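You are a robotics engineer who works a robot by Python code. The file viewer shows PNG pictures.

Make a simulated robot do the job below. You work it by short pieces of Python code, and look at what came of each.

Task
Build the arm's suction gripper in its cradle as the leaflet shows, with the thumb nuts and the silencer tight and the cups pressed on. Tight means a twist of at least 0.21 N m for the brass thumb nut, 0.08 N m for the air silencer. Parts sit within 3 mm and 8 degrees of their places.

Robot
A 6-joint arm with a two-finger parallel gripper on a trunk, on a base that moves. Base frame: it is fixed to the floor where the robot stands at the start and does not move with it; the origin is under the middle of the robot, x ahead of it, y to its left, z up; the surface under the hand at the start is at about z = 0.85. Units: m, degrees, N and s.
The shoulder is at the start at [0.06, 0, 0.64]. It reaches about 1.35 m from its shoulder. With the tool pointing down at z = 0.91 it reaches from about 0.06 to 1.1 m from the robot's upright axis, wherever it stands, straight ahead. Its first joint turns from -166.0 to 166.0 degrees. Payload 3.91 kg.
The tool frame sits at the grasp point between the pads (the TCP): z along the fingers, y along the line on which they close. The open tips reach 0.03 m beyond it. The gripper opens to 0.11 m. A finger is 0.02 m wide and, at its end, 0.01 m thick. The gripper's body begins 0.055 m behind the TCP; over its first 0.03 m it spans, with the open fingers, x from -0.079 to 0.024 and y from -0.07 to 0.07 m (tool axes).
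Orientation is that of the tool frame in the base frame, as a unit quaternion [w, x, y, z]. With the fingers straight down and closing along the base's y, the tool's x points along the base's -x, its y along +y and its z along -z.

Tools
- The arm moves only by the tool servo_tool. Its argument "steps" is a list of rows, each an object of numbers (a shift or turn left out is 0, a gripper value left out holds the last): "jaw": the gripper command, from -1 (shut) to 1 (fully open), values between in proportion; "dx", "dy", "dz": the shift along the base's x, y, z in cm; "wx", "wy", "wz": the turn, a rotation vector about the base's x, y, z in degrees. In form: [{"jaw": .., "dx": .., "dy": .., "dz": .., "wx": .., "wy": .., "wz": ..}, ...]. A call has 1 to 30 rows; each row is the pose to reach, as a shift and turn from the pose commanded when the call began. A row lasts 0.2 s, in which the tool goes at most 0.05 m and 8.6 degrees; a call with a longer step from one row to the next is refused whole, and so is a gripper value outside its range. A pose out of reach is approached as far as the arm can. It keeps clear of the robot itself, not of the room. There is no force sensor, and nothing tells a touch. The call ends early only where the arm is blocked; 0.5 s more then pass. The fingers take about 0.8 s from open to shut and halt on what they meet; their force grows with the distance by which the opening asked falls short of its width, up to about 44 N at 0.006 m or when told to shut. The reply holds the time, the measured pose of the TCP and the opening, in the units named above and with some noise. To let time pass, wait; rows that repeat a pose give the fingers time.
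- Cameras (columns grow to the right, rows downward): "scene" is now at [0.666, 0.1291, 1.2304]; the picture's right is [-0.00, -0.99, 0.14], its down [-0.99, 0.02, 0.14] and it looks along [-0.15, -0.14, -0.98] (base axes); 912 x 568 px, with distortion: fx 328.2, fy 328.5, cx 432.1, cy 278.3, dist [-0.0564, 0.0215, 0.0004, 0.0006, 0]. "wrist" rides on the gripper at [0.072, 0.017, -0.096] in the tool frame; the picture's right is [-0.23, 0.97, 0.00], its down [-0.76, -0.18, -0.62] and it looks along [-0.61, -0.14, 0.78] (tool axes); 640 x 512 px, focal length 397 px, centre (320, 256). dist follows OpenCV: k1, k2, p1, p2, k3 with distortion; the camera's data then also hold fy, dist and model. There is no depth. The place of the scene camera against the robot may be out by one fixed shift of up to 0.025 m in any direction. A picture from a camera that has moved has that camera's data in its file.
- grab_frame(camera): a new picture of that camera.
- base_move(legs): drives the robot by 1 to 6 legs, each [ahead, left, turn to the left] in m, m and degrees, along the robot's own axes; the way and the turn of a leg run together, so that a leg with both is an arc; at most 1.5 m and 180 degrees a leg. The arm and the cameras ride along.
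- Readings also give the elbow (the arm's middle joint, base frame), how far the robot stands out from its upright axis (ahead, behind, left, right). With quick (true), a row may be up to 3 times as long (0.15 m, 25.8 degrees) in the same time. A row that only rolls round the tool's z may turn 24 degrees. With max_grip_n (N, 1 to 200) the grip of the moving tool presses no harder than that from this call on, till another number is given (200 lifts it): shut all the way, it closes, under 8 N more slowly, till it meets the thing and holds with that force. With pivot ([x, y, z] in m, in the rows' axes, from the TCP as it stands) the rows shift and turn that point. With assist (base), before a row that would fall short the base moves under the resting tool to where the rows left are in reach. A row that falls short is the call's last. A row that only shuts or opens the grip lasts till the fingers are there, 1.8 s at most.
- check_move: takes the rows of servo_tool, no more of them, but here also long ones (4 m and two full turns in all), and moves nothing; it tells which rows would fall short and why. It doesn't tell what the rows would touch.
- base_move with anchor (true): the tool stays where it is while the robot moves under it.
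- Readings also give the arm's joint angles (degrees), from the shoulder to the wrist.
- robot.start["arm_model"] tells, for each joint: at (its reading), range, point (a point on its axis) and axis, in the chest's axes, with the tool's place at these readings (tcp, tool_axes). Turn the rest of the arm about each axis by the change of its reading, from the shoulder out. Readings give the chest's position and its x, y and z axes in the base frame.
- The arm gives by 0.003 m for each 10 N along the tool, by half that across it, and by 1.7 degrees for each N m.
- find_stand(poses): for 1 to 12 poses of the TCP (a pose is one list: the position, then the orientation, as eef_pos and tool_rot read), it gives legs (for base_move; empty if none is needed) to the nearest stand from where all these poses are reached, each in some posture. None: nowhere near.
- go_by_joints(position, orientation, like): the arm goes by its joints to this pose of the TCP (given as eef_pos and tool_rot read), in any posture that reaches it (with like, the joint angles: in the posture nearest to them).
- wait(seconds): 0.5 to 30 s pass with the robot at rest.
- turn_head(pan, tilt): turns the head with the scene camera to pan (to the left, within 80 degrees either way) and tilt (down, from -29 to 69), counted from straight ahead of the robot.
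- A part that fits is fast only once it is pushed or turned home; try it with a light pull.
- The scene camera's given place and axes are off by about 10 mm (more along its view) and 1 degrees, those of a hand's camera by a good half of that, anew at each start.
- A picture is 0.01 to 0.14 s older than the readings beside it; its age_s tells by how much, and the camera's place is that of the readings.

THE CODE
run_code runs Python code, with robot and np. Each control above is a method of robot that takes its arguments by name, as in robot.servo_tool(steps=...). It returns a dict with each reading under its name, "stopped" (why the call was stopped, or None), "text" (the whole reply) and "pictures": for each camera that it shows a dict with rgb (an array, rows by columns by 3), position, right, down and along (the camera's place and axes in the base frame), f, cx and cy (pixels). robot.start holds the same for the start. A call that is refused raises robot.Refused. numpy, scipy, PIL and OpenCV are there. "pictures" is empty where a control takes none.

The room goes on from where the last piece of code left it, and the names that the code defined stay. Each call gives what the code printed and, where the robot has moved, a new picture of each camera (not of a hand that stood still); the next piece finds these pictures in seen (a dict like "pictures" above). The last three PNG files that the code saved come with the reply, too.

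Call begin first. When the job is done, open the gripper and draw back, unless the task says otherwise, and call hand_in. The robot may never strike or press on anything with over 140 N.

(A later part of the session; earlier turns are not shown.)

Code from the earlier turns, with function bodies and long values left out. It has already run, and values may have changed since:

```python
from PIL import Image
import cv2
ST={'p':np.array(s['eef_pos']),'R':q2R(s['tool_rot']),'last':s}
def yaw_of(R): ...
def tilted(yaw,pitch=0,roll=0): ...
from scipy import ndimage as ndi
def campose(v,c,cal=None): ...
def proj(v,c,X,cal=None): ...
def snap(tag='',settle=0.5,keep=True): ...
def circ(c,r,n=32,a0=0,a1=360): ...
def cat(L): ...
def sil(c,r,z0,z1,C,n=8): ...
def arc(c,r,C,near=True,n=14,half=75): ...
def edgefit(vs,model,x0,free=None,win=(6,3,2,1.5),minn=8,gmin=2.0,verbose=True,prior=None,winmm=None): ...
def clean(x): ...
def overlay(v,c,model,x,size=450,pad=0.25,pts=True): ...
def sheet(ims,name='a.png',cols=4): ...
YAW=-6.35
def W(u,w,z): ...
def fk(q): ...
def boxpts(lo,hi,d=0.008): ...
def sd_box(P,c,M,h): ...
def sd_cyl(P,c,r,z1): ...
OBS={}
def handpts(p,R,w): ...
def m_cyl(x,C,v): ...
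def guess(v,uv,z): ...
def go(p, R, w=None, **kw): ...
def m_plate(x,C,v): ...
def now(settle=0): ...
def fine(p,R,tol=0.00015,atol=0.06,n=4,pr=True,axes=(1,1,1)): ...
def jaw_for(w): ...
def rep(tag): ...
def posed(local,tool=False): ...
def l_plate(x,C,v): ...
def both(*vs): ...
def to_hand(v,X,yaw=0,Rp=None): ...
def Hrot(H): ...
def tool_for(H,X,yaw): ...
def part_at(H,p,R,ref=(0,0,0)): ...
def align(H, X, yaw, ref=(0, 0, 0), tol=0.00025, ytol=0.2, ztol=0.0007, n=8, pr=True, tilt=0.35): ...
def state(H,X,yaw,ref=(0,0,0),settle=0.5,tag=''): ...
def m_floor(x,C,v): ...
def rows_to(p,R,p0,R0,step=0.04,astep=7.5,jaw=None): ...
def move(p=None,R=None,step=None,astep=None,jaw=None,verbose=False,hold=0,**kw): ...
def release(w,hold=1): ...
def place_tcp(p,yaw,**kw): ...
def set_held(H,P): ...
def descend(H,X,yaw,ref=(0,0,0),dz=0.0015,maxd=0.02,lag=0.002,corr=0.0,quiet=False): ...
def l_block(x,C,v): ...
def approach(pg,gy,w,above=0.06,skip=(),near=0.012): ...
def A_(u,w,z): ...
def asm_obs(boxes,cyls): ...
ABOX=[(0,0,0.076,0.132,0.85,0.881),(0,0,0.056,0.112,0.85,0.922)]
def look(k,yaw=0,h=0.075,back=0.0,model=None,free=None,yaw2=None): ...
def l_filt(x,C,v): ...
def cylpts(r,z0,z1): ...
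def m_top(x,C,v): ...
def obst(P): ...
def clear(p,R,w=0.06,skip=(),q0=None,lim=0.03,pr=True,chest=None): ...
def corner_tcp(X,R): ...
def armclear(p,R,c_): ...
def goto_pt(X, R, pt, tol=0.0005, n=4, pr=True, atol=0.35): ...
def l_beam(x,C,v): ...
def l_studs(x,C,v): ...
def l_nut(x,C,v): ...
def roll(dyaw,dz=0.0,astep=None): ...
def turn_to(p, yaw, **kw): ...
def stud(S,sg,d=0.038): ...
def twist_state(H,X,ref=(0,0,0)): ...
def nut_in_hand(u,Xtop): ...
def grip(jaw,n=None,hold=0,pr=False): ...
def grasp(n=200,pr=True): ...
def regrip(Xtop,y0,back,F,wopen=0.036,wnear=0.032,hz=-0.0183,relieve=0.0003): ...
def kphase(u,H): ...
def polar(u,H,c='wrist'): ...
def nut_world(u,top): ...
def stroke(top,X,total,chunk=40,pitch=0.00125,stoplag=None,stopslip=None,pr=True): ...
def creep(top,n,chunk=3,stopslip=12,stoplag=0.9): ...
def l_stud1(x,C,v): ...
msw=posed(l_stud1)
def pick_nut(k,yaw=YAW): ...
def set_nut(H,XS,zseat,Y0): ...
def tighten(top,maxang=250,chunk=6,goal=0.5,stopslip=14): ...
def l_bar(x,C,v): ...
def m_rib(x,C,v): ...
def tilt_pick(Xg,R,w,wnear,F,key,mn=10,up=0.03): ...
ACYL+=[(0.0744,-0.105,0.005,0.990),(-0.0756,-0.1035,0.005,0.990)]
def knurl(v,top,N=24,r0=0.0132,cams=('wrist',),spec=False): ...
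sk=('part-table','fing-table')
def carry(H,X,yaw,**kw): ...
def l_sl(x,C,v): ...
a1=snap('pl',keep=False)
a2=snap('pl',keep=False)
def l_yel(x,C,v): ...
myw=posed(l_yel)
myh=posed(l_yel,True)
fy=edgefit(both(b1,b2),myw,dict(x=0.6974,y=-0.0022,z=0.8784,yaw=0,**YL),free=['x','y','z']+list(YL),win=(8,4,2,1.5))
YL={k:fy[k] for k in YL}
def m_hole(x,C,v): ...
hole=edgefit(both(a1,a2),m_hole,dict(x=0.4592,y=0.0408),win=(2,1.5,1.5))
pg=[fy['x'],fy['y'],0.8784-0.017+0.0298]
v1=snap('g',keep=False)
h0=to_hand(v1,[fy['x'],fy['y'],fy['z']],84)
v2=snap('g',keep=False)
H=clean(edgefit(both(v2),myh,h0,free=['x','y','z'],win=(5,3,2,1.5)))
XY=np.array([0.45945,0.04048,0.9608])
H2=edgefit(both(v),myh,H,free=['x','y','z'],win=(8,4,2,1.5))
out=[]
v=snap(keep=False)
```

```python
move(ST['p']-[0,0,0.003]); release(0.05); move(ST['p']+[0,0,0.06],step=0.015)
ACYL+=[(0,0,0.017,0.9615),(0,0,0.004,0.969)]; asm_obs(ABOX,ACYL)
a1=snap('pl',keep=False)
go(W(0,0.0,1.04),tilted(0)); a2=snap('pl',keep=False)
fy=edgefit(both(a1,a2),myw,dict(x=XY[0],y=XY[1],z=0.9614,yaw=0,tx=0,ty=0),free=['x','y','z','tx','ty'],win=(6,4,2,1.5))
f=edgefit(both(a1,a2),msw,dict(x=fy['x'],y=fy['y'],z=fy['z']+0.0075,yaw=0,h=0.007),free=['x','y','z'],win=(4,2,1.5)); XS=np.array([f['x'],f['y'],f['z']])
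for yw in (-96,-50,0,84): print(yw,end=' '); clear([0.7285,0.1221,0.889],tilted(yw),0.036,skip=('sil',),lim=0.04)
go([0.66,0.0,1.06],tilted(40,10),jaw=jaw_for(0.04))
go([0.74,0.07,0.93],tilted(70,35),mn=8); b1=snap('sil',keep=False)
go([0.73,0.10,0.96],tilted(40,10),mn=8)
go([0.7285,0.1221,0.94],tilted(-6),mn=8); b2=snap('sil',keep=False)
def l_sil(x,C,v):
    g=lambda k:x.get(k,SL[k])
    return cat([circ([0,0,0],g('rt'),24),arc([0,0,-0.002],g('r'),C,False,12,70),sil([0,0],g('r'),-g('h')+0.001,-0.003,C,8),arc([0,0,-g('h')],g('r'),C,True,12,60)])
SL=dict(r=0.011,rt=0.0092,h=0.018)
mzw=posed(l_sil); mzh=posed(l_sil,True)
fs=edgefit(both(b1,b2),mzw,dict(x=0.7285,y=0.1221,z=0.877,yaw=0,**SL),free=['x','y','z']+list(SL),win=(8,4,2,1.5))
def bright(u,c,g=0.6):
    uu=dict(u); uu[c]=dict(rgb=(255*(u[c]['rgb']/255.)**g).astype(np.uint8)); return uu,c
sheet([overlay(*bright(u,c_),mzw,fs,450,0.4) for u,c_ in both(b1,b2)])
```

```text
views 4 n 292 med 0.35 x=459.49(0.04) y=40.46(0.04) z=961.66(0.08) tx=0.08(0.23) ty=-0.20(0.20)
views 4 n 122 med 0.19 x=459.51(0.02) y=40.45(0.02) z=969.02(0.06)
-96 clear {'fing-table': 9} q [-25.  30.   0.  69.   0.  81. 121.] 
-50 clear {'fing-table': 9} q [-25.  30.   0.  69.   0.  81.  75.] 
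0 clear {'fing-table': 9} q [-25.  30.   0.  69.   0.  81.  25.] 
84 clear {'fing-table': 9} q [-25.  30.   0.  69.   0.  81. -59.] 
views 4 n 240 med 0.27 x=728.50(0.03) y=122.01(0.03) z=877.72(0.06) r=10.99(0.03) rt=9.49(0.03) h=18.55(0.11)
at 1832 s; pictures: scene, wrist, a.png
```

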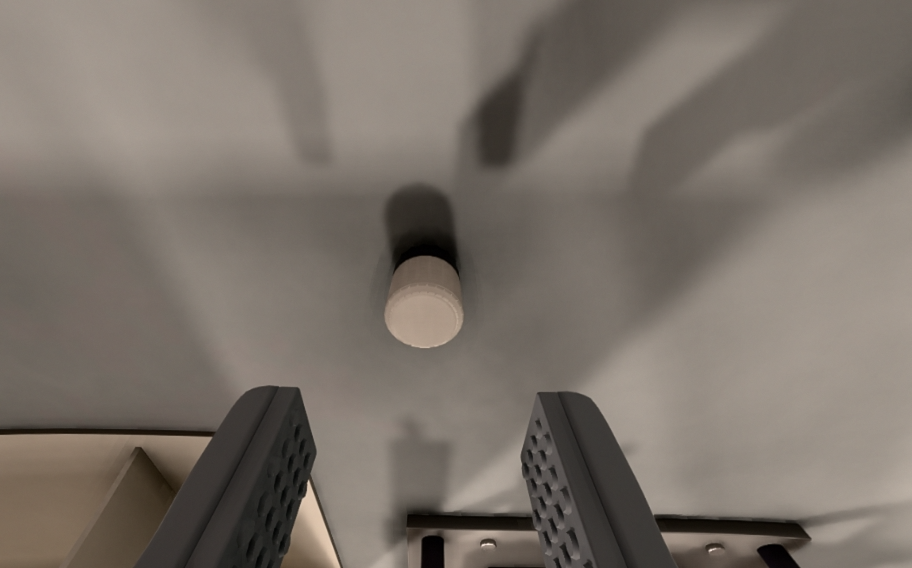

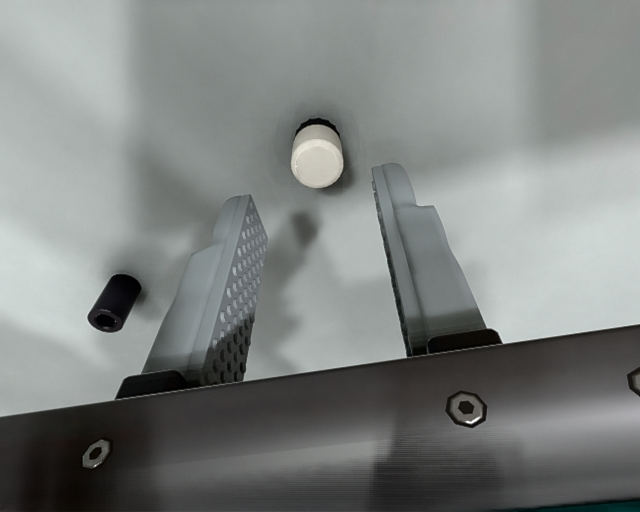

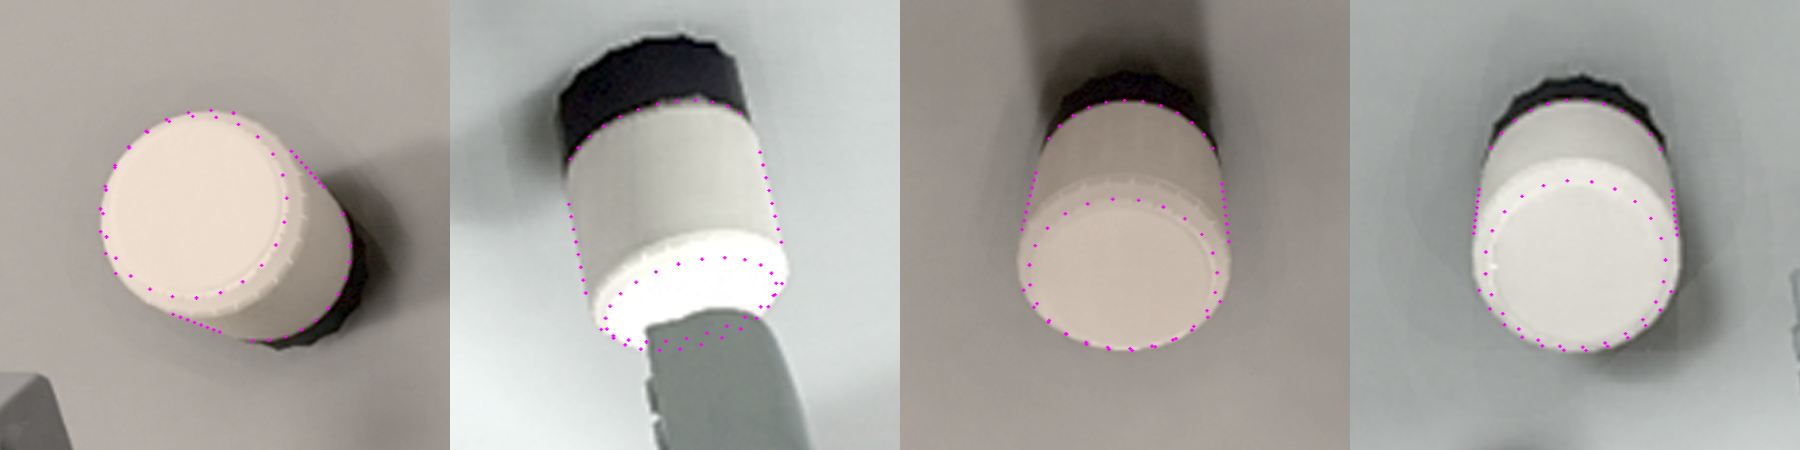

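```python
SL={k:fs[k] for k in SL}; Xz=np.array([fs['x'],fs['y'],0.8779])
pg=Xz+[0,0,0.0098]
approach(pg,-6,0.036,above=0.04,skip=('sil',),near=0.008); place_tcp(pg,-6,n=3,tol=0.0003,pr=False)
grip(jaw_for(0.028)); grasp(20); OBS.pop('sil')
v1=snap('g',keep=False); h0=to_hand(v1,Xz,-6); h0['y']=0.0002; print({k:round(float(q),4) for k,q in h0.items()})
move(ST['p']+[0,0,0.01],step=0.005); v2=snap('g',keep=False)
H=clean(edgefit(both(v2),mzh,h0,free=['x','y','z'],win=(5,3,2,1.5))); set_held(H,cylpts(0.011,-0.028,0))
go([0.67,0.0,0.90],ST['R'],skip=sk,step=0.013,mn=8)
Y0=168
go([0.66,-0.01,0.93],ST['R'],skip=sk,step=0.013,mn=8)
turn_to([0.66,-0.02,0.93],Y0,skip=sk,mn=8)
go([0.64,0.0,1.02],tilted(Y0),step=0.013,mn=8)
go([XS[0],XS[1],1.018],tilted(Y0),step=0.013,mn=5)
for yw in range(168,-120,-35): print(yw,clear([XS[0],XS[1],0.9995],tilted(yw),0.032,skip=('part-asm',),pr=False),end=' ')
v=snap(keep=False); H=clean(edgefit(both(v),mzh,H,free=['x','y','z'],win=(5,3,2,1.5)))
XZ=np.array([XS[0],XS[1],0.9616+0.028])
move(ST['p']-[0,0,0.006],step=0.003)
align(H,XS+[0,0,0.028+0.002],Y0,ref=(0,0,-0.028),ytol=3)
e,l=descend(H,XZ,Y0,ref=(0,0,-0.028),dz=0.001,maxd=0.012,lag=0.0013)
```

```text
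align 2 err mm [ 0.41  0.24 -0.3 ] deg [-0.17  0.18  0.12] cmd-act [0.76 0.94 0.44]
align 0 err mm [0.21 0.04 0.  ] deg [-0.17  0.18  0.12] cmd-act [0.56 0.74 0.75]
holding 0.0207
{'x': -0.0003, 'y': 0.0002, 'z': -0.0092, 'tx': 0.0375, 'ty': -0.0163, 'yaw': 0.1302}
views 2 n 95 med 0.31 x=0.38(0.05) y=0.11(0.03) z=-9.14(0.05)
min clear {'part-asm': 13, 'fing-asm': 20}
168 {'fing-asm': 8} 133 {'fing-asm': 8} 98 {'fing-asm': 8} 63 {'fing-asm': 8} 28 {'fing-asm': 8} -7 {'fing-asm': 8} -42 {'fing-asm': 8} -77 {'fing-asm': 8} -112 {'fing-asm': 8} views 2 n 94 med 0.36 x=0.36(0.04) y=0.23(0.04) z=-9.31(0.04)
align 4 err mm [0.17 0.   0.41] deg [-0.25 -0.1   0.15] cmd-act [0.66 0.34 0.86]
start part-goal [-0.17 -0.01  9.01] deg [ 0.25  0.1  -0.15] cmd-act [0.66 0.34 0.86] w 0.0207
(-0.4 0.2 8.6|0.6) (-0.6 0.4 7.2|0.2) (0.0 0.6 6.3|0.3) (-0.2 0.6 5.9|0.9) (-0.2 0.3 4.1|0.1) (-0.3 0.3 4.1|1.1) (-0.3 0.3 4.1|2.1)
tilt [ 0.2   0.06 -0.18] w 0.0207
at 1874 s; pictures: scene, wrist
```

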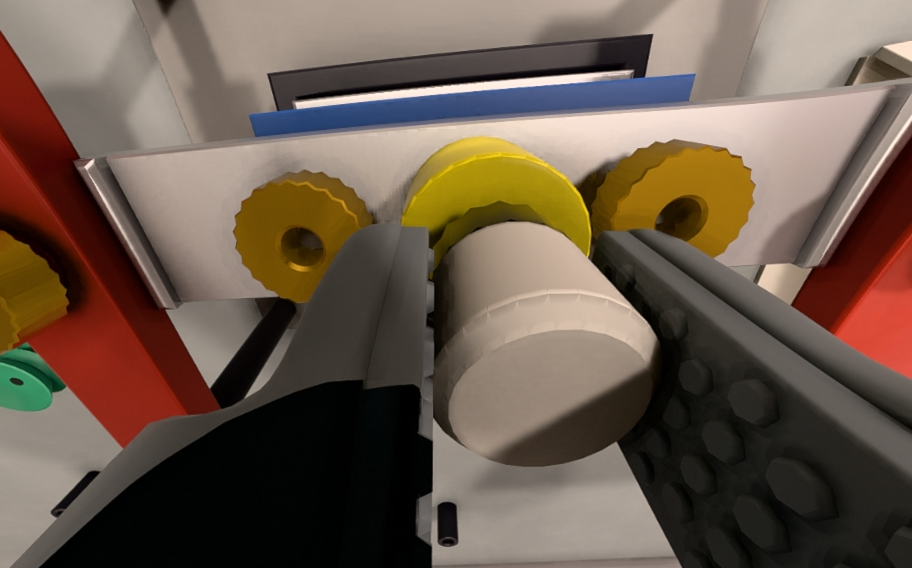

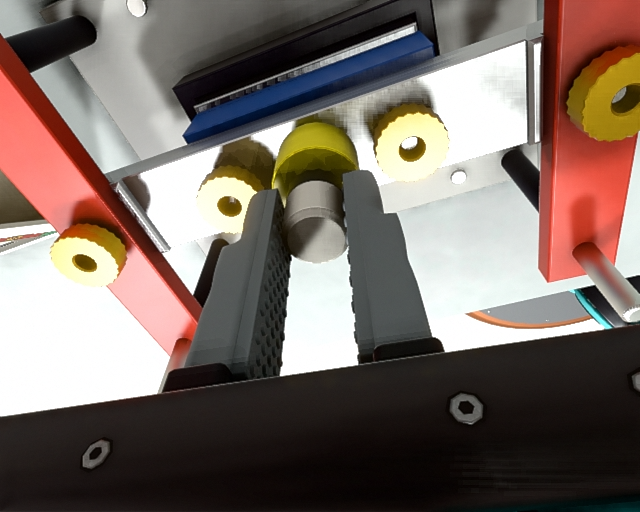

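```python
def sil_world(u,top):
    f=edgefit(both(u),mzw,dict(x=top[0],y=top[1],z=top[2],yaw=0),free=['x','y','z'],win=(6,3,2,1.5),verbose=False); return np.array([f['x'],f['y'],f['z']])
def spolar(u,top,c):
    C,_=campose(u,c); y=np.radians(yaw_of(u['R'])+(0 if c=='scene' else 180))
    a=y+np.radians(np.arange(-70,70,0.4)); rr=np.linspace(0.0135,0.008,50)
    P=np.array(top)+np.stack([np.cos(a)[None]*rr[:,None],np.sin(a)[None]*rr[:,None],np.full((50,len(a)),-0.028)],-1)
    uv=proj(u,c,P).astype(np.float32); return cv2.remap(u[c]['rgb'],uv[...,0],uv[...,1],cv2.INTER_CUBIC)
top=XZ+e; U=[]; out=[]
for i in range(7):
    roll(-40,-0.00125*40/360); u=snap(keep=False); top=sil_world(u,top); U.append((u,top))
    out.append('%d:(z%.2f tool%.2f dz%.1f lag%.2f)'%(yaw_of(u['R']),(top-XZ)[2]*1000,(part_at(H,u['p'],u['R'])[0]-XZ)[2]*1000,(ST['p']-u['p'])[2]*1000,(u['R']*ST['R'].inv()).as_rotvec(degrees=True)[2]))
print(out,(top-XZ)*1000)
Image.fromarray(np.vstack([np.hstack([spolar(u,t,'wrist'),spolar(u,t,'scene')]) for u,t in U])).resize((1400,700)).save('a.png')
```

```text
['127:(z4.32 tool4.00 dz-1.3 lag-0.34)', '87:(z4.29 tool3.82 dz-1.2 lag-0.22)', '47:(z4.22 tool3.80 dz-1.3 lag-0.16)', '7:(z3.82 tool3.62 dz-1.3 lag-0.05)', '-32:(z3.66 tool3.57 dz-1.4 lag-0.20)', '-72:(z3.53 tool3.44 dz-1.4 lag-0.29)', '-111:(z3.48 tool3.28 dz-1.4 lag0.03)'] [ 0.5794 -0.3824  3.4807]
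at 1890 s; pictures: scene, wrist, a.png
```

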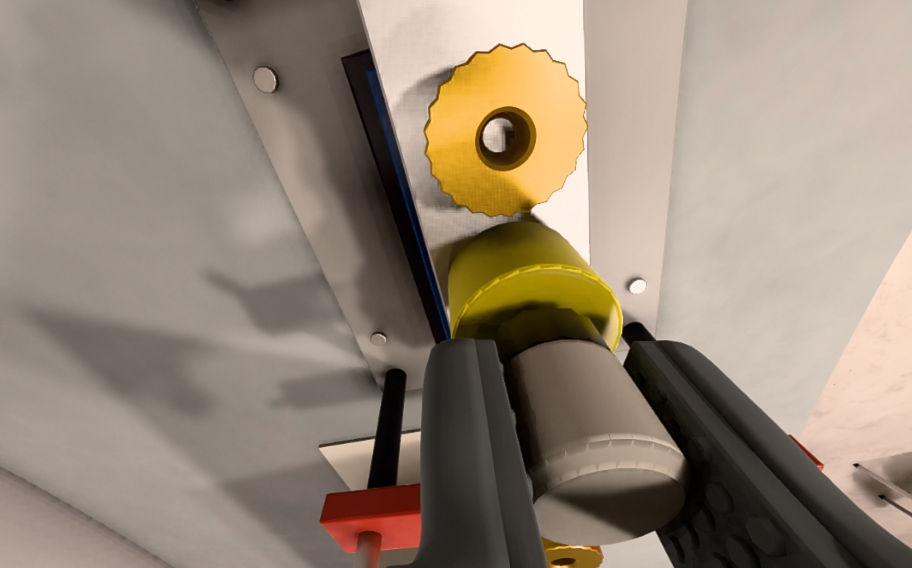

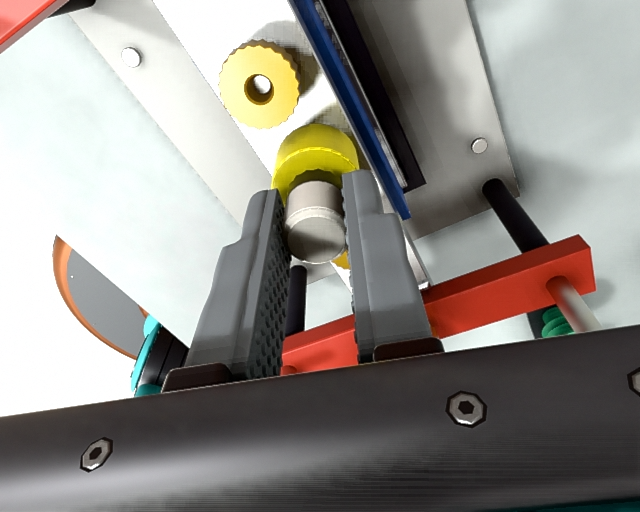

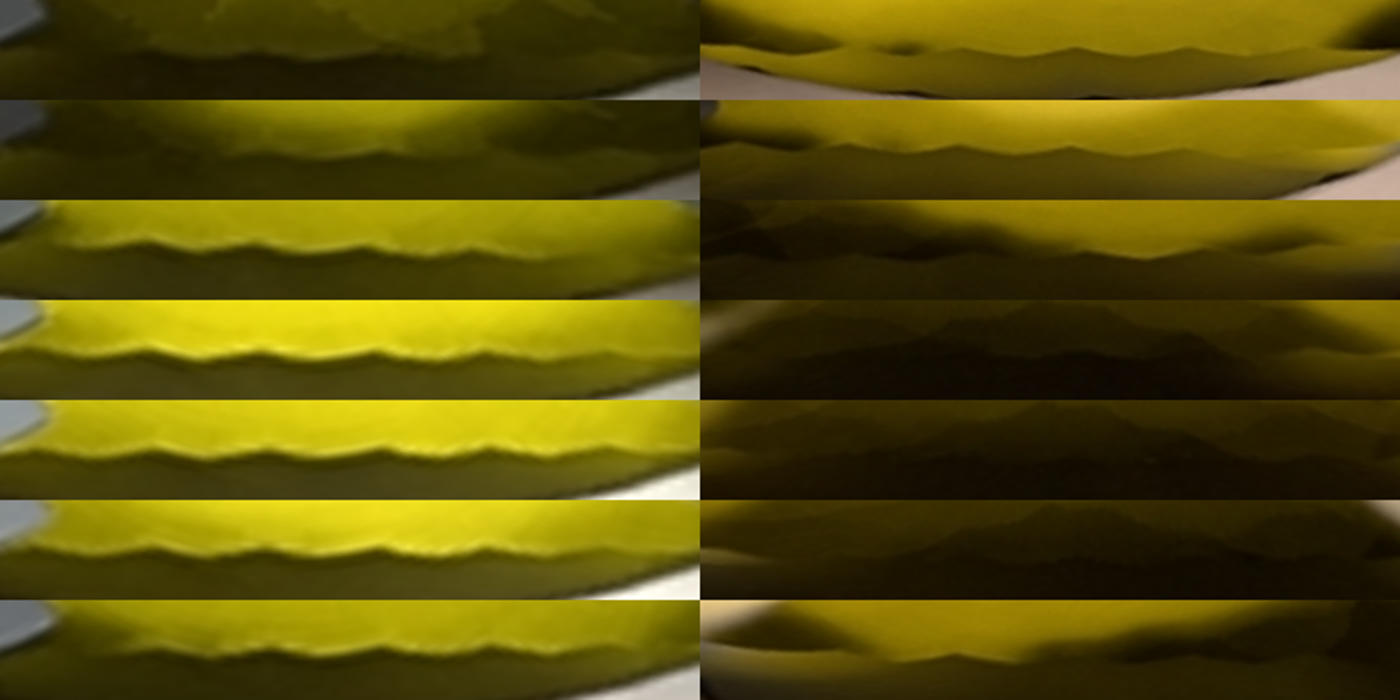

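```python
def sphase(u,top):
    tot=0
    for c in ('wrist','scene'):
        C,_=campose(u,c); ac=np.arctan2(C[1]-top[1],C[0]-top[0]); a=ac+np.radians(np.arange(-56,56,1.0)); rr=np.linspace(0.0098,0.0114,9)
        P=np.array(top)+np.stack([np.cos(a)[:,None]*rr,np.sin(a)[:,None]*rr,np.full((len(a),9),-0.028)],-1)
        uv=proj(u,c,P).astype(np.float32); im=cv2.remap(u[c]['rgb'].astype(np.float32),uv[...,0],uv[...,1],cv2.INTER_CUBIC)
        y=-np.log(im[...,:2].mean(-1)+15).mean(1); y=(y-ndi.uniform_filter1d(y,23,mode='nearest'))*np.hanning(len(a))
        tot+=(y*np.exp(1j*16*a)).sum()
    return (np.degrees(np.angle(tot))/16-yaw_of(u['R']))%22.5,abs(tot)
print([np.round(sphase(u,t),1) for u,t in U])
def sregrip(top,y0,F,relieve=0.0003):
    y=yaw_of(ST['R']); return regrip(top,y0,(y0-y)%360,F,wopen=0.031,wnear=0.027,hz=-0.0095,relieve=relieve)
def sstroke(top,total,chunk,pitch=0.001,stopslip=None):
    u=snap(keep=False,settle=0); top=sil_world(u,top); k0=sphase(u,top)[0]; slip=0; out=[]; lags=[]; z0=u['p'][2]
    for i in range(int(round(total/chunk))):
        roll(-chunk,-pitch*chunk/360); u=snap(keep=False); top=sil_world(u,top); ly=(u['R']*ST['R'].inv()).as_rotvec(degrees=True)[2]
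        k,amp=sphase(u,top); slip+=(k-k0+8)%22.5-8; k0=k; lags.append(ly)
        out.append('%d:(z%.2f %.2f s%.0f a%.1f w%.1f)'%(yaw_of(u['R']),(top-XZ)[2]*1000,ly,slip,amp,u['r']['width']*1000))
        if stopslip and slip>stopslip: break
    print(' '.join(out),'tool sank %.2f'%((z0-u['p'][2])*1000)); return top,lags,slip
k=0
while top[2]-XZ[2]>0.0012 and k<4:
    u=sregrip(top,Y0,16,relieve=0.0018 if k==0 else 0.0003); k+=1
    top,lags,slip=sstroke(top,280,140)
```

```text
[array([5.1, 1.6]), array([8.8, 0.7]), array([3.3, 2.4]), array([4.2, 4. ]), array([5.3, 3.6]), array([5.3, 3. ]), array([3.6, 1.2])]
28:(z3.08 0.06 s6 a1.9 w20.9) -112:(z3.11 -0.36 s6 a0.6 w20.9) tool sank 0.55
27:(z2.55 -0.21 s4 a1.9 w21.1) -112:(z2.64 -0.23 s7 a0.7 w21.1) tool sank 0.42
27:(z2.32 -0.08 s-3 a2.5 w21.2) -112:(z2.02 -0.46 s1 a1.9 w21.2) tool sank 0.34
28:(z1.59 0.05 s-0 a2.6 w21.2) -111:(z1.36 0.07 s0 a3.3 w21.2) tool sank 0.60
at 1967 s; pictures: scene, wrist
```

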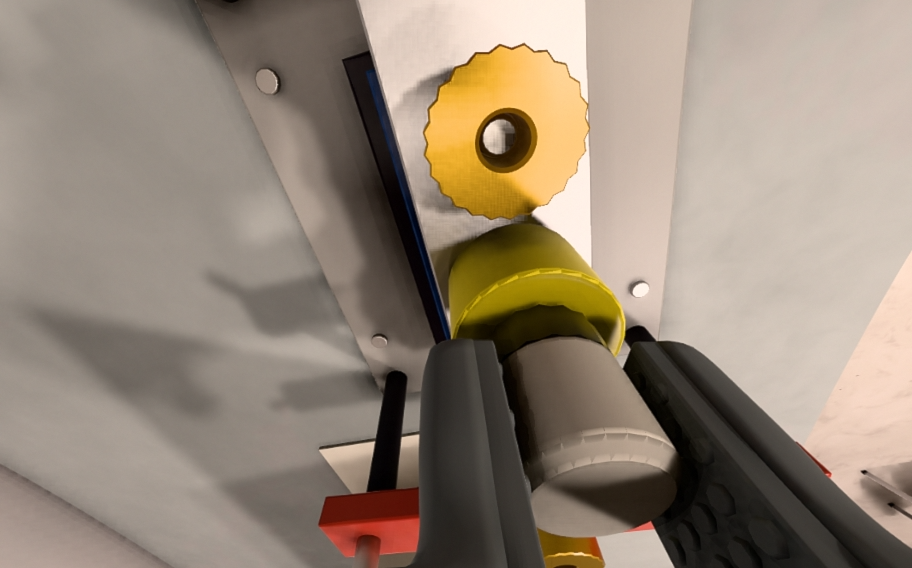

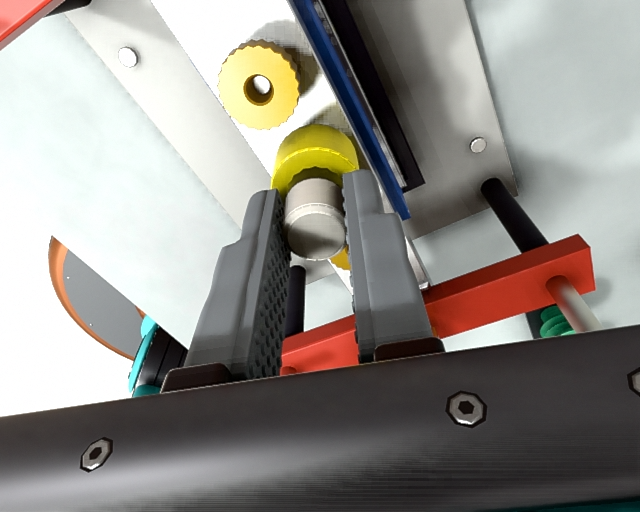

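```python
u=sregrip(top,Y0,16); top,lags,slip=sstroke(top,280,70,pitch=0.00075)
u=sregrip(top,50,16); top,lags,slip=sstroke(top,160,10,pitch=0.00075,stopslip=25)
```

```text
97:(z1.76 -0.29 s-1 a0.6 w20.8) 27:(z1.79 -0.35 s-1 a2.9 w20.8) -42:(z1.59 -0.20 s-1 a4.7 w20.8) -112:(z0.94 -0.26 s-0 a5.4 w20.8) tool sank 0.30
39:(z0.78 -0.21 s-1 a4.2 w21.1) 29:(z0.58 -0.24 s0 a4.6 w21.1) 19:(z0.80 -0.15 s-0 a4.5 w21.1) 10:(z0.40 0.02 s-0 a5.6 w21.1) 0:(z0.65 -0.25 s-0 a5.2 w21.1) -10:(z0.65 -0.26 s0 a4.9 w21.1) -20:(z0.64 -0.25 s0 a5.4 w21.1) -30:(z0.59 -0.22 s1 a5.1 w21.1) -40:(z0.67 -0.17 s1 a5.2 w21.1) -50:(z0.66 -0.16 s0 a4.8 w21.1) -60:(z0.82 -0.36 s1 a4.8 w21.1) -70:(z0.76 -0.11 s1 a5.2 w21.1) -80:(z0.81 -0.14 s1 a4.3 w21.1) -90:(z0.80 -0.23 s1 a3.3 w21.1) -100:(z0.79 -0.10 s1 a5.4 w21.1) -110:(z0.79 -0.16 s2 a4.6 w21.1) tool sank 0.16
at 2023 s; pictures: scene, wrist
```

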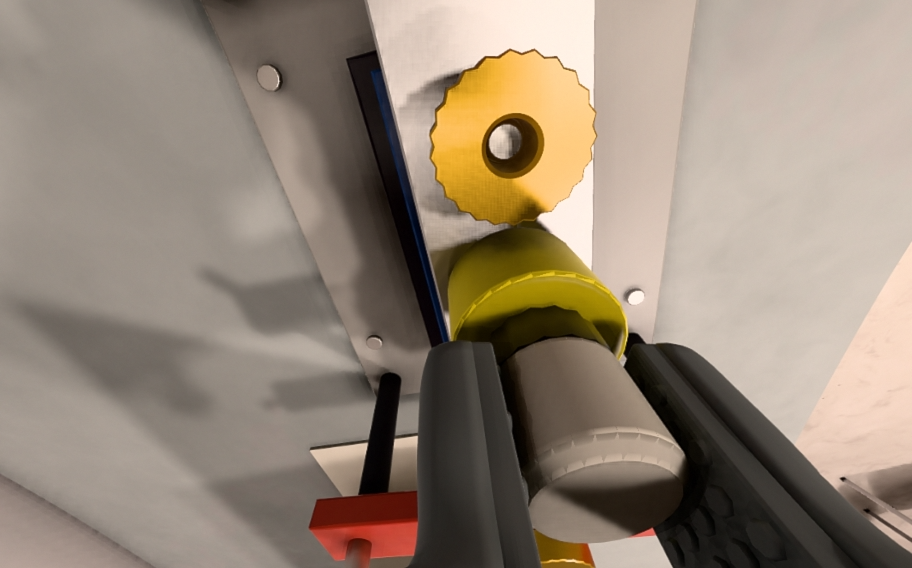

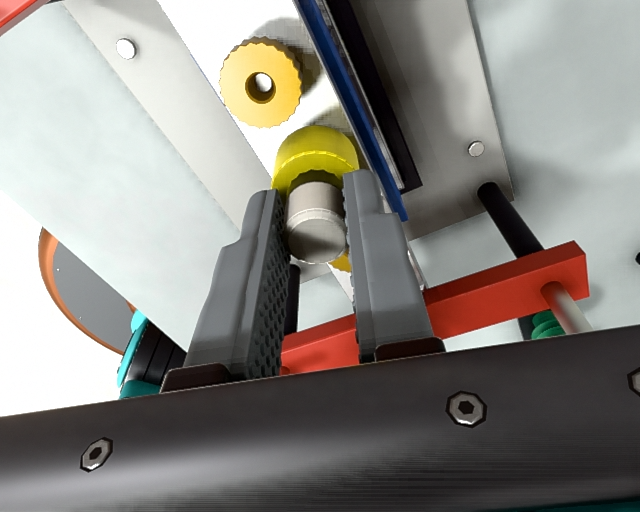

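```python
for k in range(3):
    u=sregrip(top,50,16); top,lags,slip=sstroke(top,160,10,pitch=0.00075,stopslip=25)
    if slip>25: break
```

```text
39:(z0.38 -0.16 s0 a3.4 w20.7) 29:(z0.58 -0.16 s1 a4.3 w20.7) 19:(z0.67 -0.06 s1 a5.4 w20.7) 9:(z0.60 -0.16 s0 a4.4 w20.7) 0:(z0.67 -0.13 s0 a4.8 w20.7) -10:(z0.78 -0.08 s0 a4.8 w21.2) -20:(z0.79 -0.11 s1 a5.3 w21.2) -30:(z0.88 -0.08 s1 a4.7 w21.2) -40:(z0.78 -0.15 s0 a4.7 w21.2) -50:(z1.02 -0.32 s0 a5.2 w21.2) -60:(z1.08 -0.16 s1 a3.8 w21.2) -70:(z1.06 -0.21 s1 a4.1 w21.2) -80:(z0.98 -0.11 s1 a3.8 w21.2) -90:(z1.15 -0.33 s0 a4.0 w21.2) -100:(z1.10 -0.33 s1 a4.0 w21.2) -110:(z1.29 -0.24 s1 a4.0 w21.2) tool sank -0.62
39:(z1.86 -0.27 s1 a3.1 w21.3) 29:(z1.83 -0.24 s1 a2.5 w21.3) 19:(z1.44 -0.33 s2 a4.1 w21.3) 9:(z0.97 -0.28 s2 a4.9 w21.3) 0:(z1.05 -0.21 s1 a5.4 w21.3) -10:(z0.93 -0.31 s1 a4.9 w21.3) -20:(z1.09 -0.25 s2 a5.3 w21.3) -30:(z1.10 -0.30 s2 a5.2 w21.3) -40:(z1.16 -0.33 s1 a4.9 w21.3) -50:(z1.29 -0.25 s1 a4.7 w21.3) -60:(z1.24 -0.27 s0 a3.6 w21.3) -70:(z1.34 -0.15 s1 a3.3 w21.0) -80:(z1.31 -0.24 s1 a4.2 w21.0) -90:(z1.30 -0.25 s1 a4.6 w21.0) -100:(z1.53 -0.22 s3 a4.5 w21.0) -110:(z1.53 -0.22 s2 a4.2 w21.0) tool sank -0.51
39:(z0.97 -0.19 s9 a0.1 w21.4) 29:(z1.28 -0.19 s13 a0.6 w21.4) 19:(z1.74 -0.07 s13 a2.5 w21.4) 9:(z2.15 -0.20 s14 a3.8 w21.4) 0:(z2.21 -0.13 s15 a3.6 w21.4) -10:(z1.90 -0.22 s19 a3.7 w21.4) -20:(z2.14 -0.07 s20 a5.2 w21.4) -30:(z2.57 -0.14 s20 a5.1 w21.3) -40:(z2.08 -0.34 s21 a5.2 w21.3) -50:(z1.76 -0.10 s20 a3.2 w21.3) -60:(z1.76 -0.20 s21 a2.5 w21.3) -70:(z1.90 -0.11 s22 a2.2 w21.3) -80:(z1.96 -0.25 s23 a2.2 w21.2) -90:(z2.39 -0.22 s23 a1.2 w21.2) -100:(z2.18 -0.13 s25 a2.4 w21.2) -110:(z2.47 -0.30 s26 a2.0 w21.2) tool sank -1.33
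at 2120 s; pictures: scene, wrist
```

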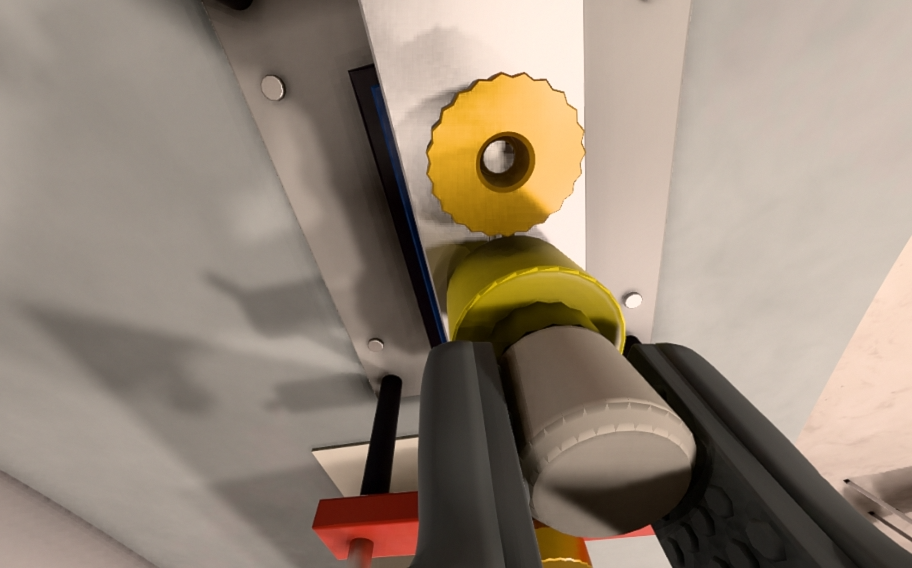

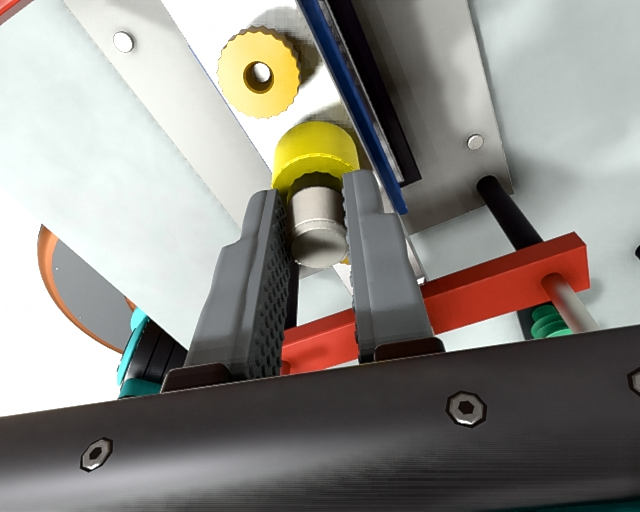

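```python
release(0.036); move(ST['p']+[0,0,0.05],step=0.012)
ACYL+=[(0,0,0.014,0.993)]; asm_obs(ABOX,ACYL)
go(W(0,0,1.05),tilted(-50)); a1=snap('pl',keep=False)
go(W(0,0,1.05),tilted(YAW)); a2=snap('pl',keep=False)
go(W(-0.10,0,1.04),tilted(YAW,20))
go(W(-0.11,0,0.985),tilted(YAW,50),mn=8); a3=snap('pl',keep=False)
fy2=edgefit(both(a1,a2,a3),myw,dict(x=XY[0],y=XY[1],z=0.963,yaw=0,tx=0,ty=0),free=['x','y','z','tx','ty'],win=(12,8,4,2,1.5))
fs2=edgefit(both(a1,a2,a3),mzw,dict(x=top[0],y=top[1],z=top[2],yaw=0,tx=0,ty=0),free=['x','y','z','tx','ty'],win=(12,8,4,2,1.5))
sheet([overlay(*bright(u,c_,0.8),myw,fy2,550,0.55,pts=(u is not a3)) for u,c_ in both(a1,a2,a3)],cols=3)
```

```text
views 6 n 345 med 0.38 x=459.71(0.06) y=40.40(0.05) z=961.19(0.07) tx=-0.55(0.24) ty=-0.70(0.24)
views 6 n 307 med 0.28 x=459.48(0.04) y=40.49(0.04) z=989.93(0.04) tx=-1.09(0.23) ty=-1.27(0.23)
at 2131 s; pictures: scene, wrist, a.png
```

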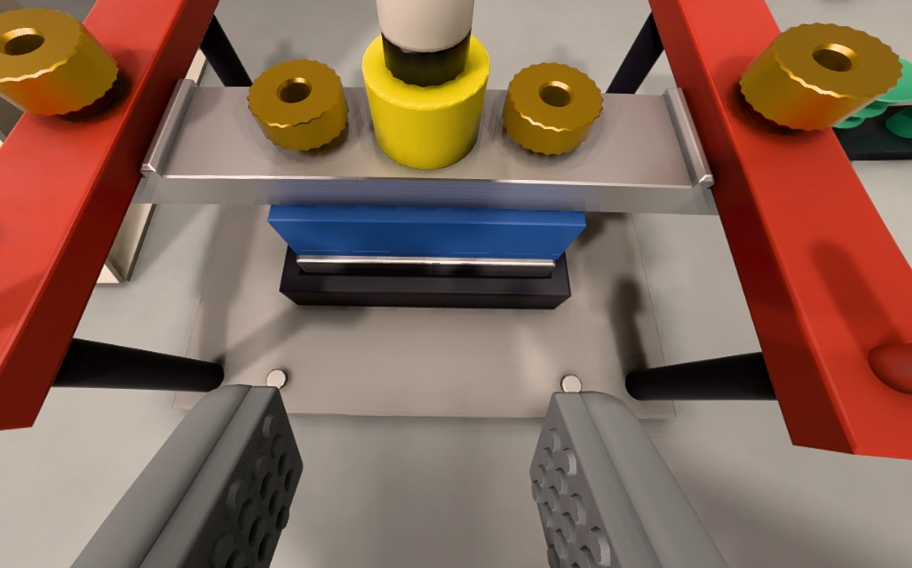

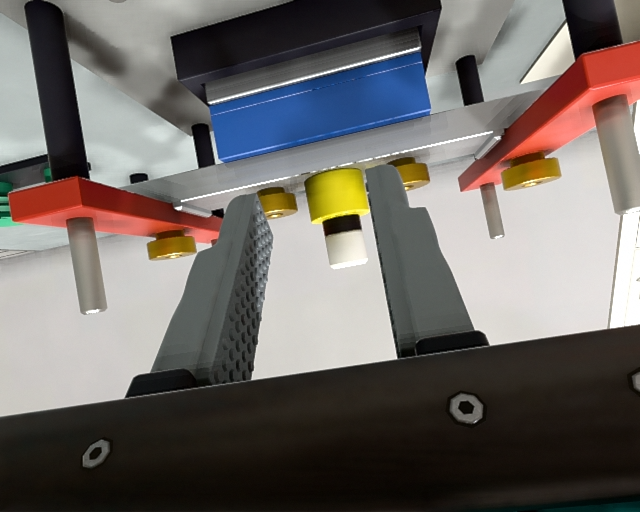

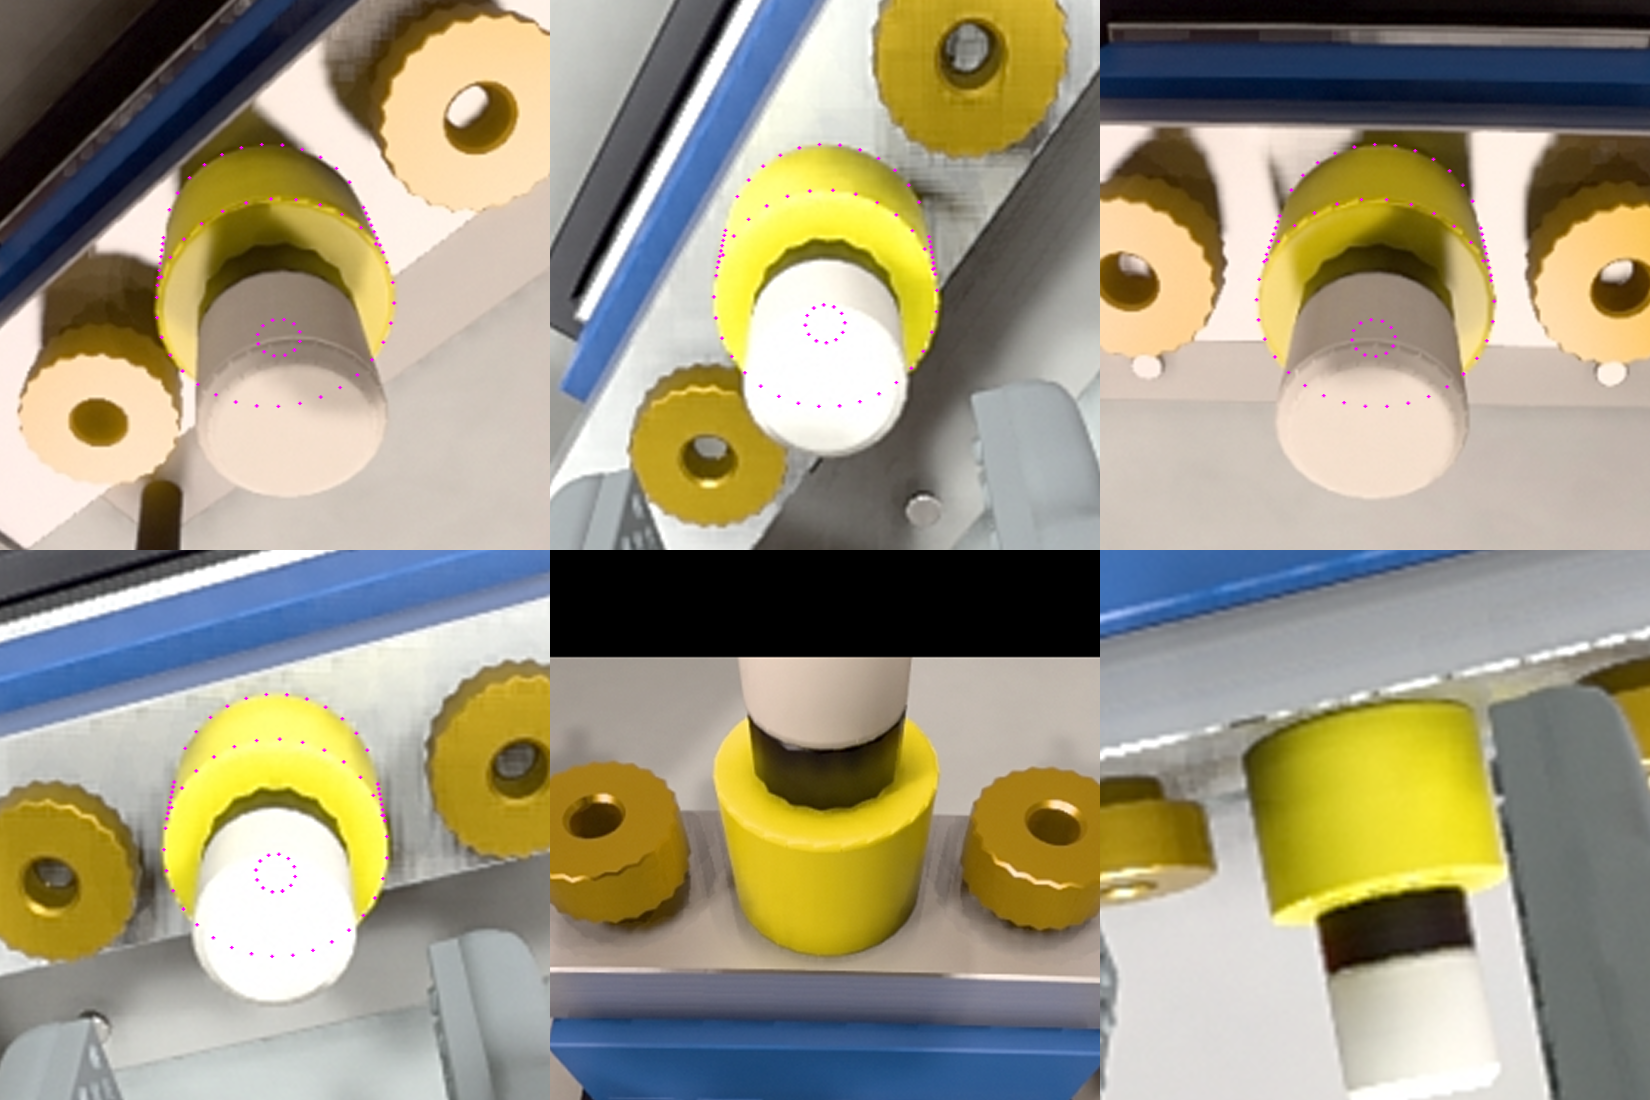

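```python
go(W(-0.11,0,1.05),tilted(YAW,25),mn=8); go(W(0,0,1.05),tilted(YAW),mn=8); go(W(0,0,1.05),tilted(-96),mn=8,jaw=jaw_for(0.05))
XYl=np.array([0.4595,0.04045,0.9615]); pg=XYl+[0,0,0.0133]
go(pg+[0,0,0.012],tilted(-96),step=0.012,mn=3); place_tcp(pg+[0,0,0.012],-96); move(ST['p']-[0,0,0.012],step=0.006); place_tcp(pg,-96,n=3,tol=0.0003)
grip(jaw_for(0.04)); grasp(200); ST['held']=None
def pulltest(n=7,dz=0.0008,maxlag=0.0032):
    a0,_=now(0.5); c0=ST['p'].copy(); out=[]
    for i in range(n):
        move(ST['p']+[0,0,dz]); a,_=now(0.5); out.append('%.1f:%.2f'%((ST['p']-c0)[2]*1000,(a-a0)[2]*1000))
        if (a-a0)[2]>0.0018 or (ST['p']-c0-(a-a0))[2]>maxlag: break
    print('pull cmd:act',' '.join(out)); v=snap(keep=False,settle=0); move(c0-[0,0,0.0003]); return (a-a0)[2],v
d,v=pulltest(); print(nut_world(v,W(0,-0.038,0.953)))
```

```text
min clear {'fing-asm': 8}
align 1 err mm [0.22 0.12 0.35] deg [ 0.24  0.12 -0.12] cmd-act [ 0.56  0.36 -0.74]
align 3 err mm [ 0.12 -0.08  0.25] deg [ 0.24  0.12 -0.13] cmd-act [ 0.33  0.14 -0.9 ]
holding 0.0324
pull cmd:act 0.8:-0.00 1.6:-0.01 2.4:-0.02 3.2:-0.02
[0.4552 0.0033 0.9531]
at 2152 s; pictures: scene, wrist
```

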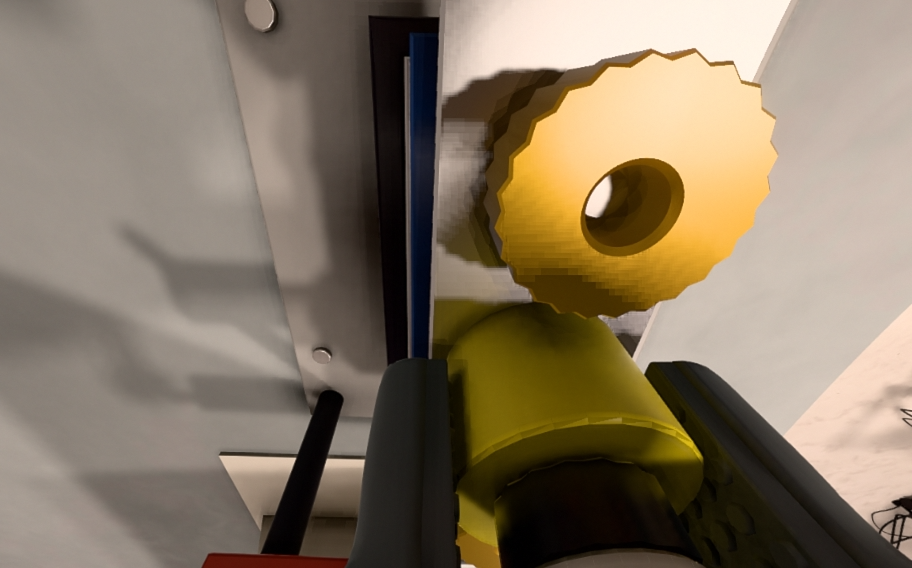

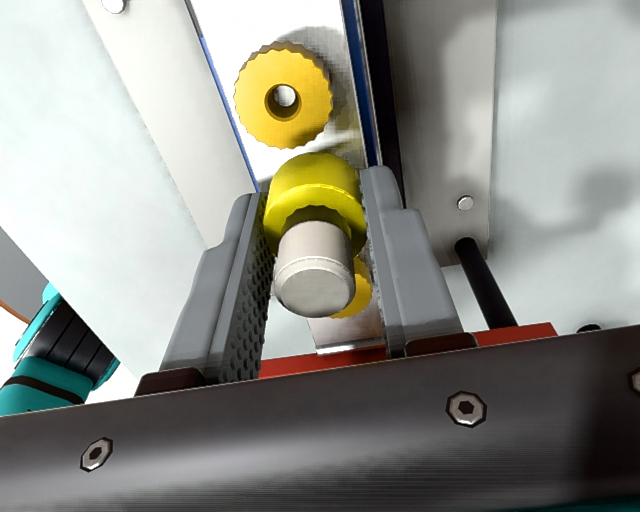

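```python
release(0.046)
move(ST['p']+[0,0,0.004]); move(ST['p']-[0,0,0.0037])
a,_=now(0.5); print((a-pg)*1000,(ST['p']-a)*1000)
d,v=pulltest(n=6,maxlag=0.01)
print(ST['last']['text'])
```

```text
[-0.9245 -0.0889  0.877 ] [ 0.9311  0.3301 -2.0257]
pull cmd:act 0.8:-0.00 1.6:1.10 2.4:1.80 3.2:2.40
time_s: 2159.4
eef_pos: [0.4603, 0.0404, 0.9754]
tool_rot: [0.001, 0.743, 0.669, -0.001]
width: 0.0465
joint angles: [-28.9, 0.7, 0.0, 99.3, -0.1, 79.9, 124.7]
elbow: [-0.0231, -0.2241, 1.2312]
joints allow a turn about the tool's z of: [40.0, -290.0]
robot x, y, heading: [-0.129, -0.2546, -0.1]
stands out: [0.65, 0.305, 0.39, 0.305]
chest position: [-0.0682, -0.2491, 0.6393]
chest axes: [[1.0, -0.0013, -0.0028], [0.0013, 1.0, -0.001], [0.0028, 0.001, 1.0]]
head pan, tilt: [0.0, 29.0]
at 2159 s; pictures: scene, wrist
```

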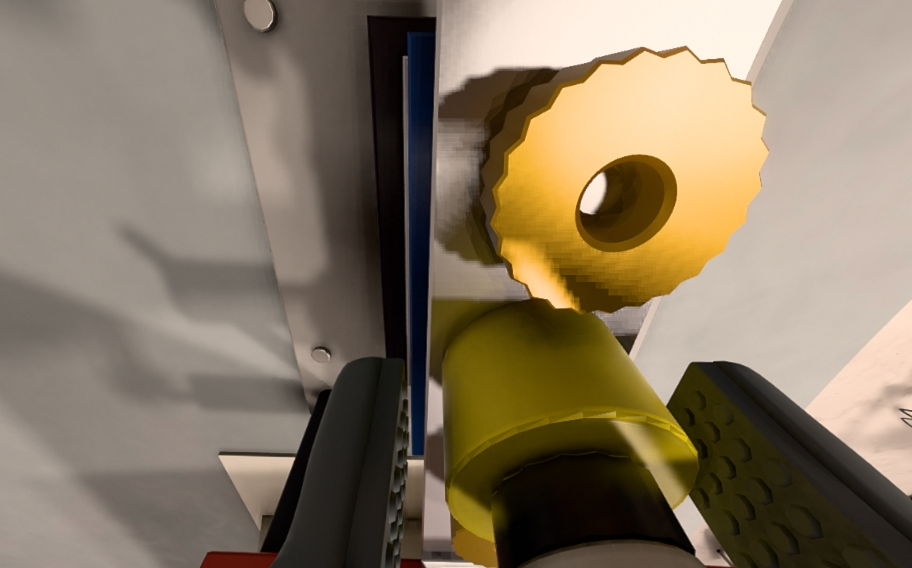

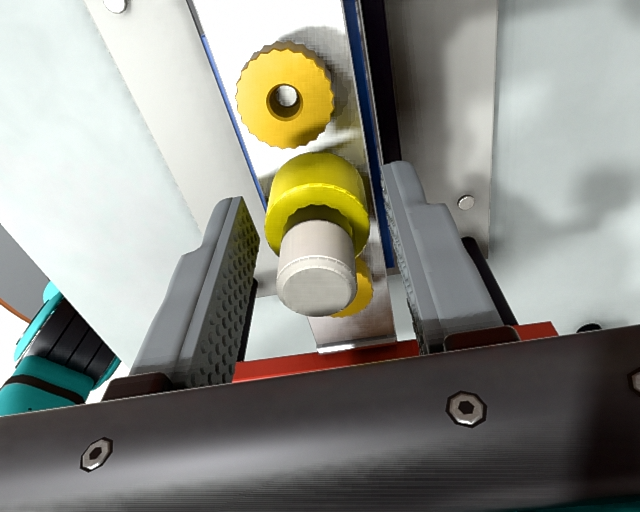

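```python
f_=edgefit(both(u),myw,dict(x=XY[0],y=XY[1],z=0.9625,yaw=0,tx=0,ty=0),free=['x','y','z','tx','ty'],win=(12,8,4,2,1.5))
print('hand then',u['p'],u['r']['width'],[nut_world(u,W(0,sg*0.038,0.953)) for sg in (1,-1)])
place_tcp(pg,-96,n=4,tol=0.0003); grip(jaw_for(0.04)); grasp(12)
TZ=np.array([0.4595,0.04045,0.9899]); out=[]
for i in range(9):
    if i: roll(-1.5)
    w_=snap(keep=False); k,amp=sphase(w_,TZ); out.append('%.1f: teeth %.1f a%.1f lag%.2f'%(yaw_of(w_['R']),(k+yaw_of(w_['R']))%22.5,amp,(w_['R']*ST['R'].inv()).as_rotvec(degrees=True)[2]))
print(out)
```

```text
views 2 n 88 med 0.31 x=460.19(0.05) y=39.35(0.05) z=962.29(0.11) tx=1.37(0.26) ty=-0.54(0.21)
hand then [0.4588 0.0372 1.0005] 0.0214 [array([0.464 , 0.0783, 0.9533]), array([0.4552, 0.0031, 0.9531])]
align 1 err mm [-0.28  0.11  0.22] deg [ 0.06 -0.05 -0.11] cmd-act [ 0.35  0.34 -1.7 ]
holding 0.0331
['-95.9: teeth 12.3 a1.3 lag-0.23', '-97.2: teeth 11.8 a1.1 lag-0.12', '-98.6: teeth 10.1 a1.5 lag0.01', '-100.3: teeth 8.8 a1.9 lag-0.13', '-101.6: teeth 8.2 a1.0 lag0.00', '-103.0: teeth 8.0 a2.2 lag0.09', '-104.7: teeth 6.3 a2.6 lag-0.11', '-106.1: teeth 4.7 a2.6 lag0.04', '-107.7: teeth 4.5 a3.2 lag-0.09']
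at 2172 s; pictures: scene, wrist
```

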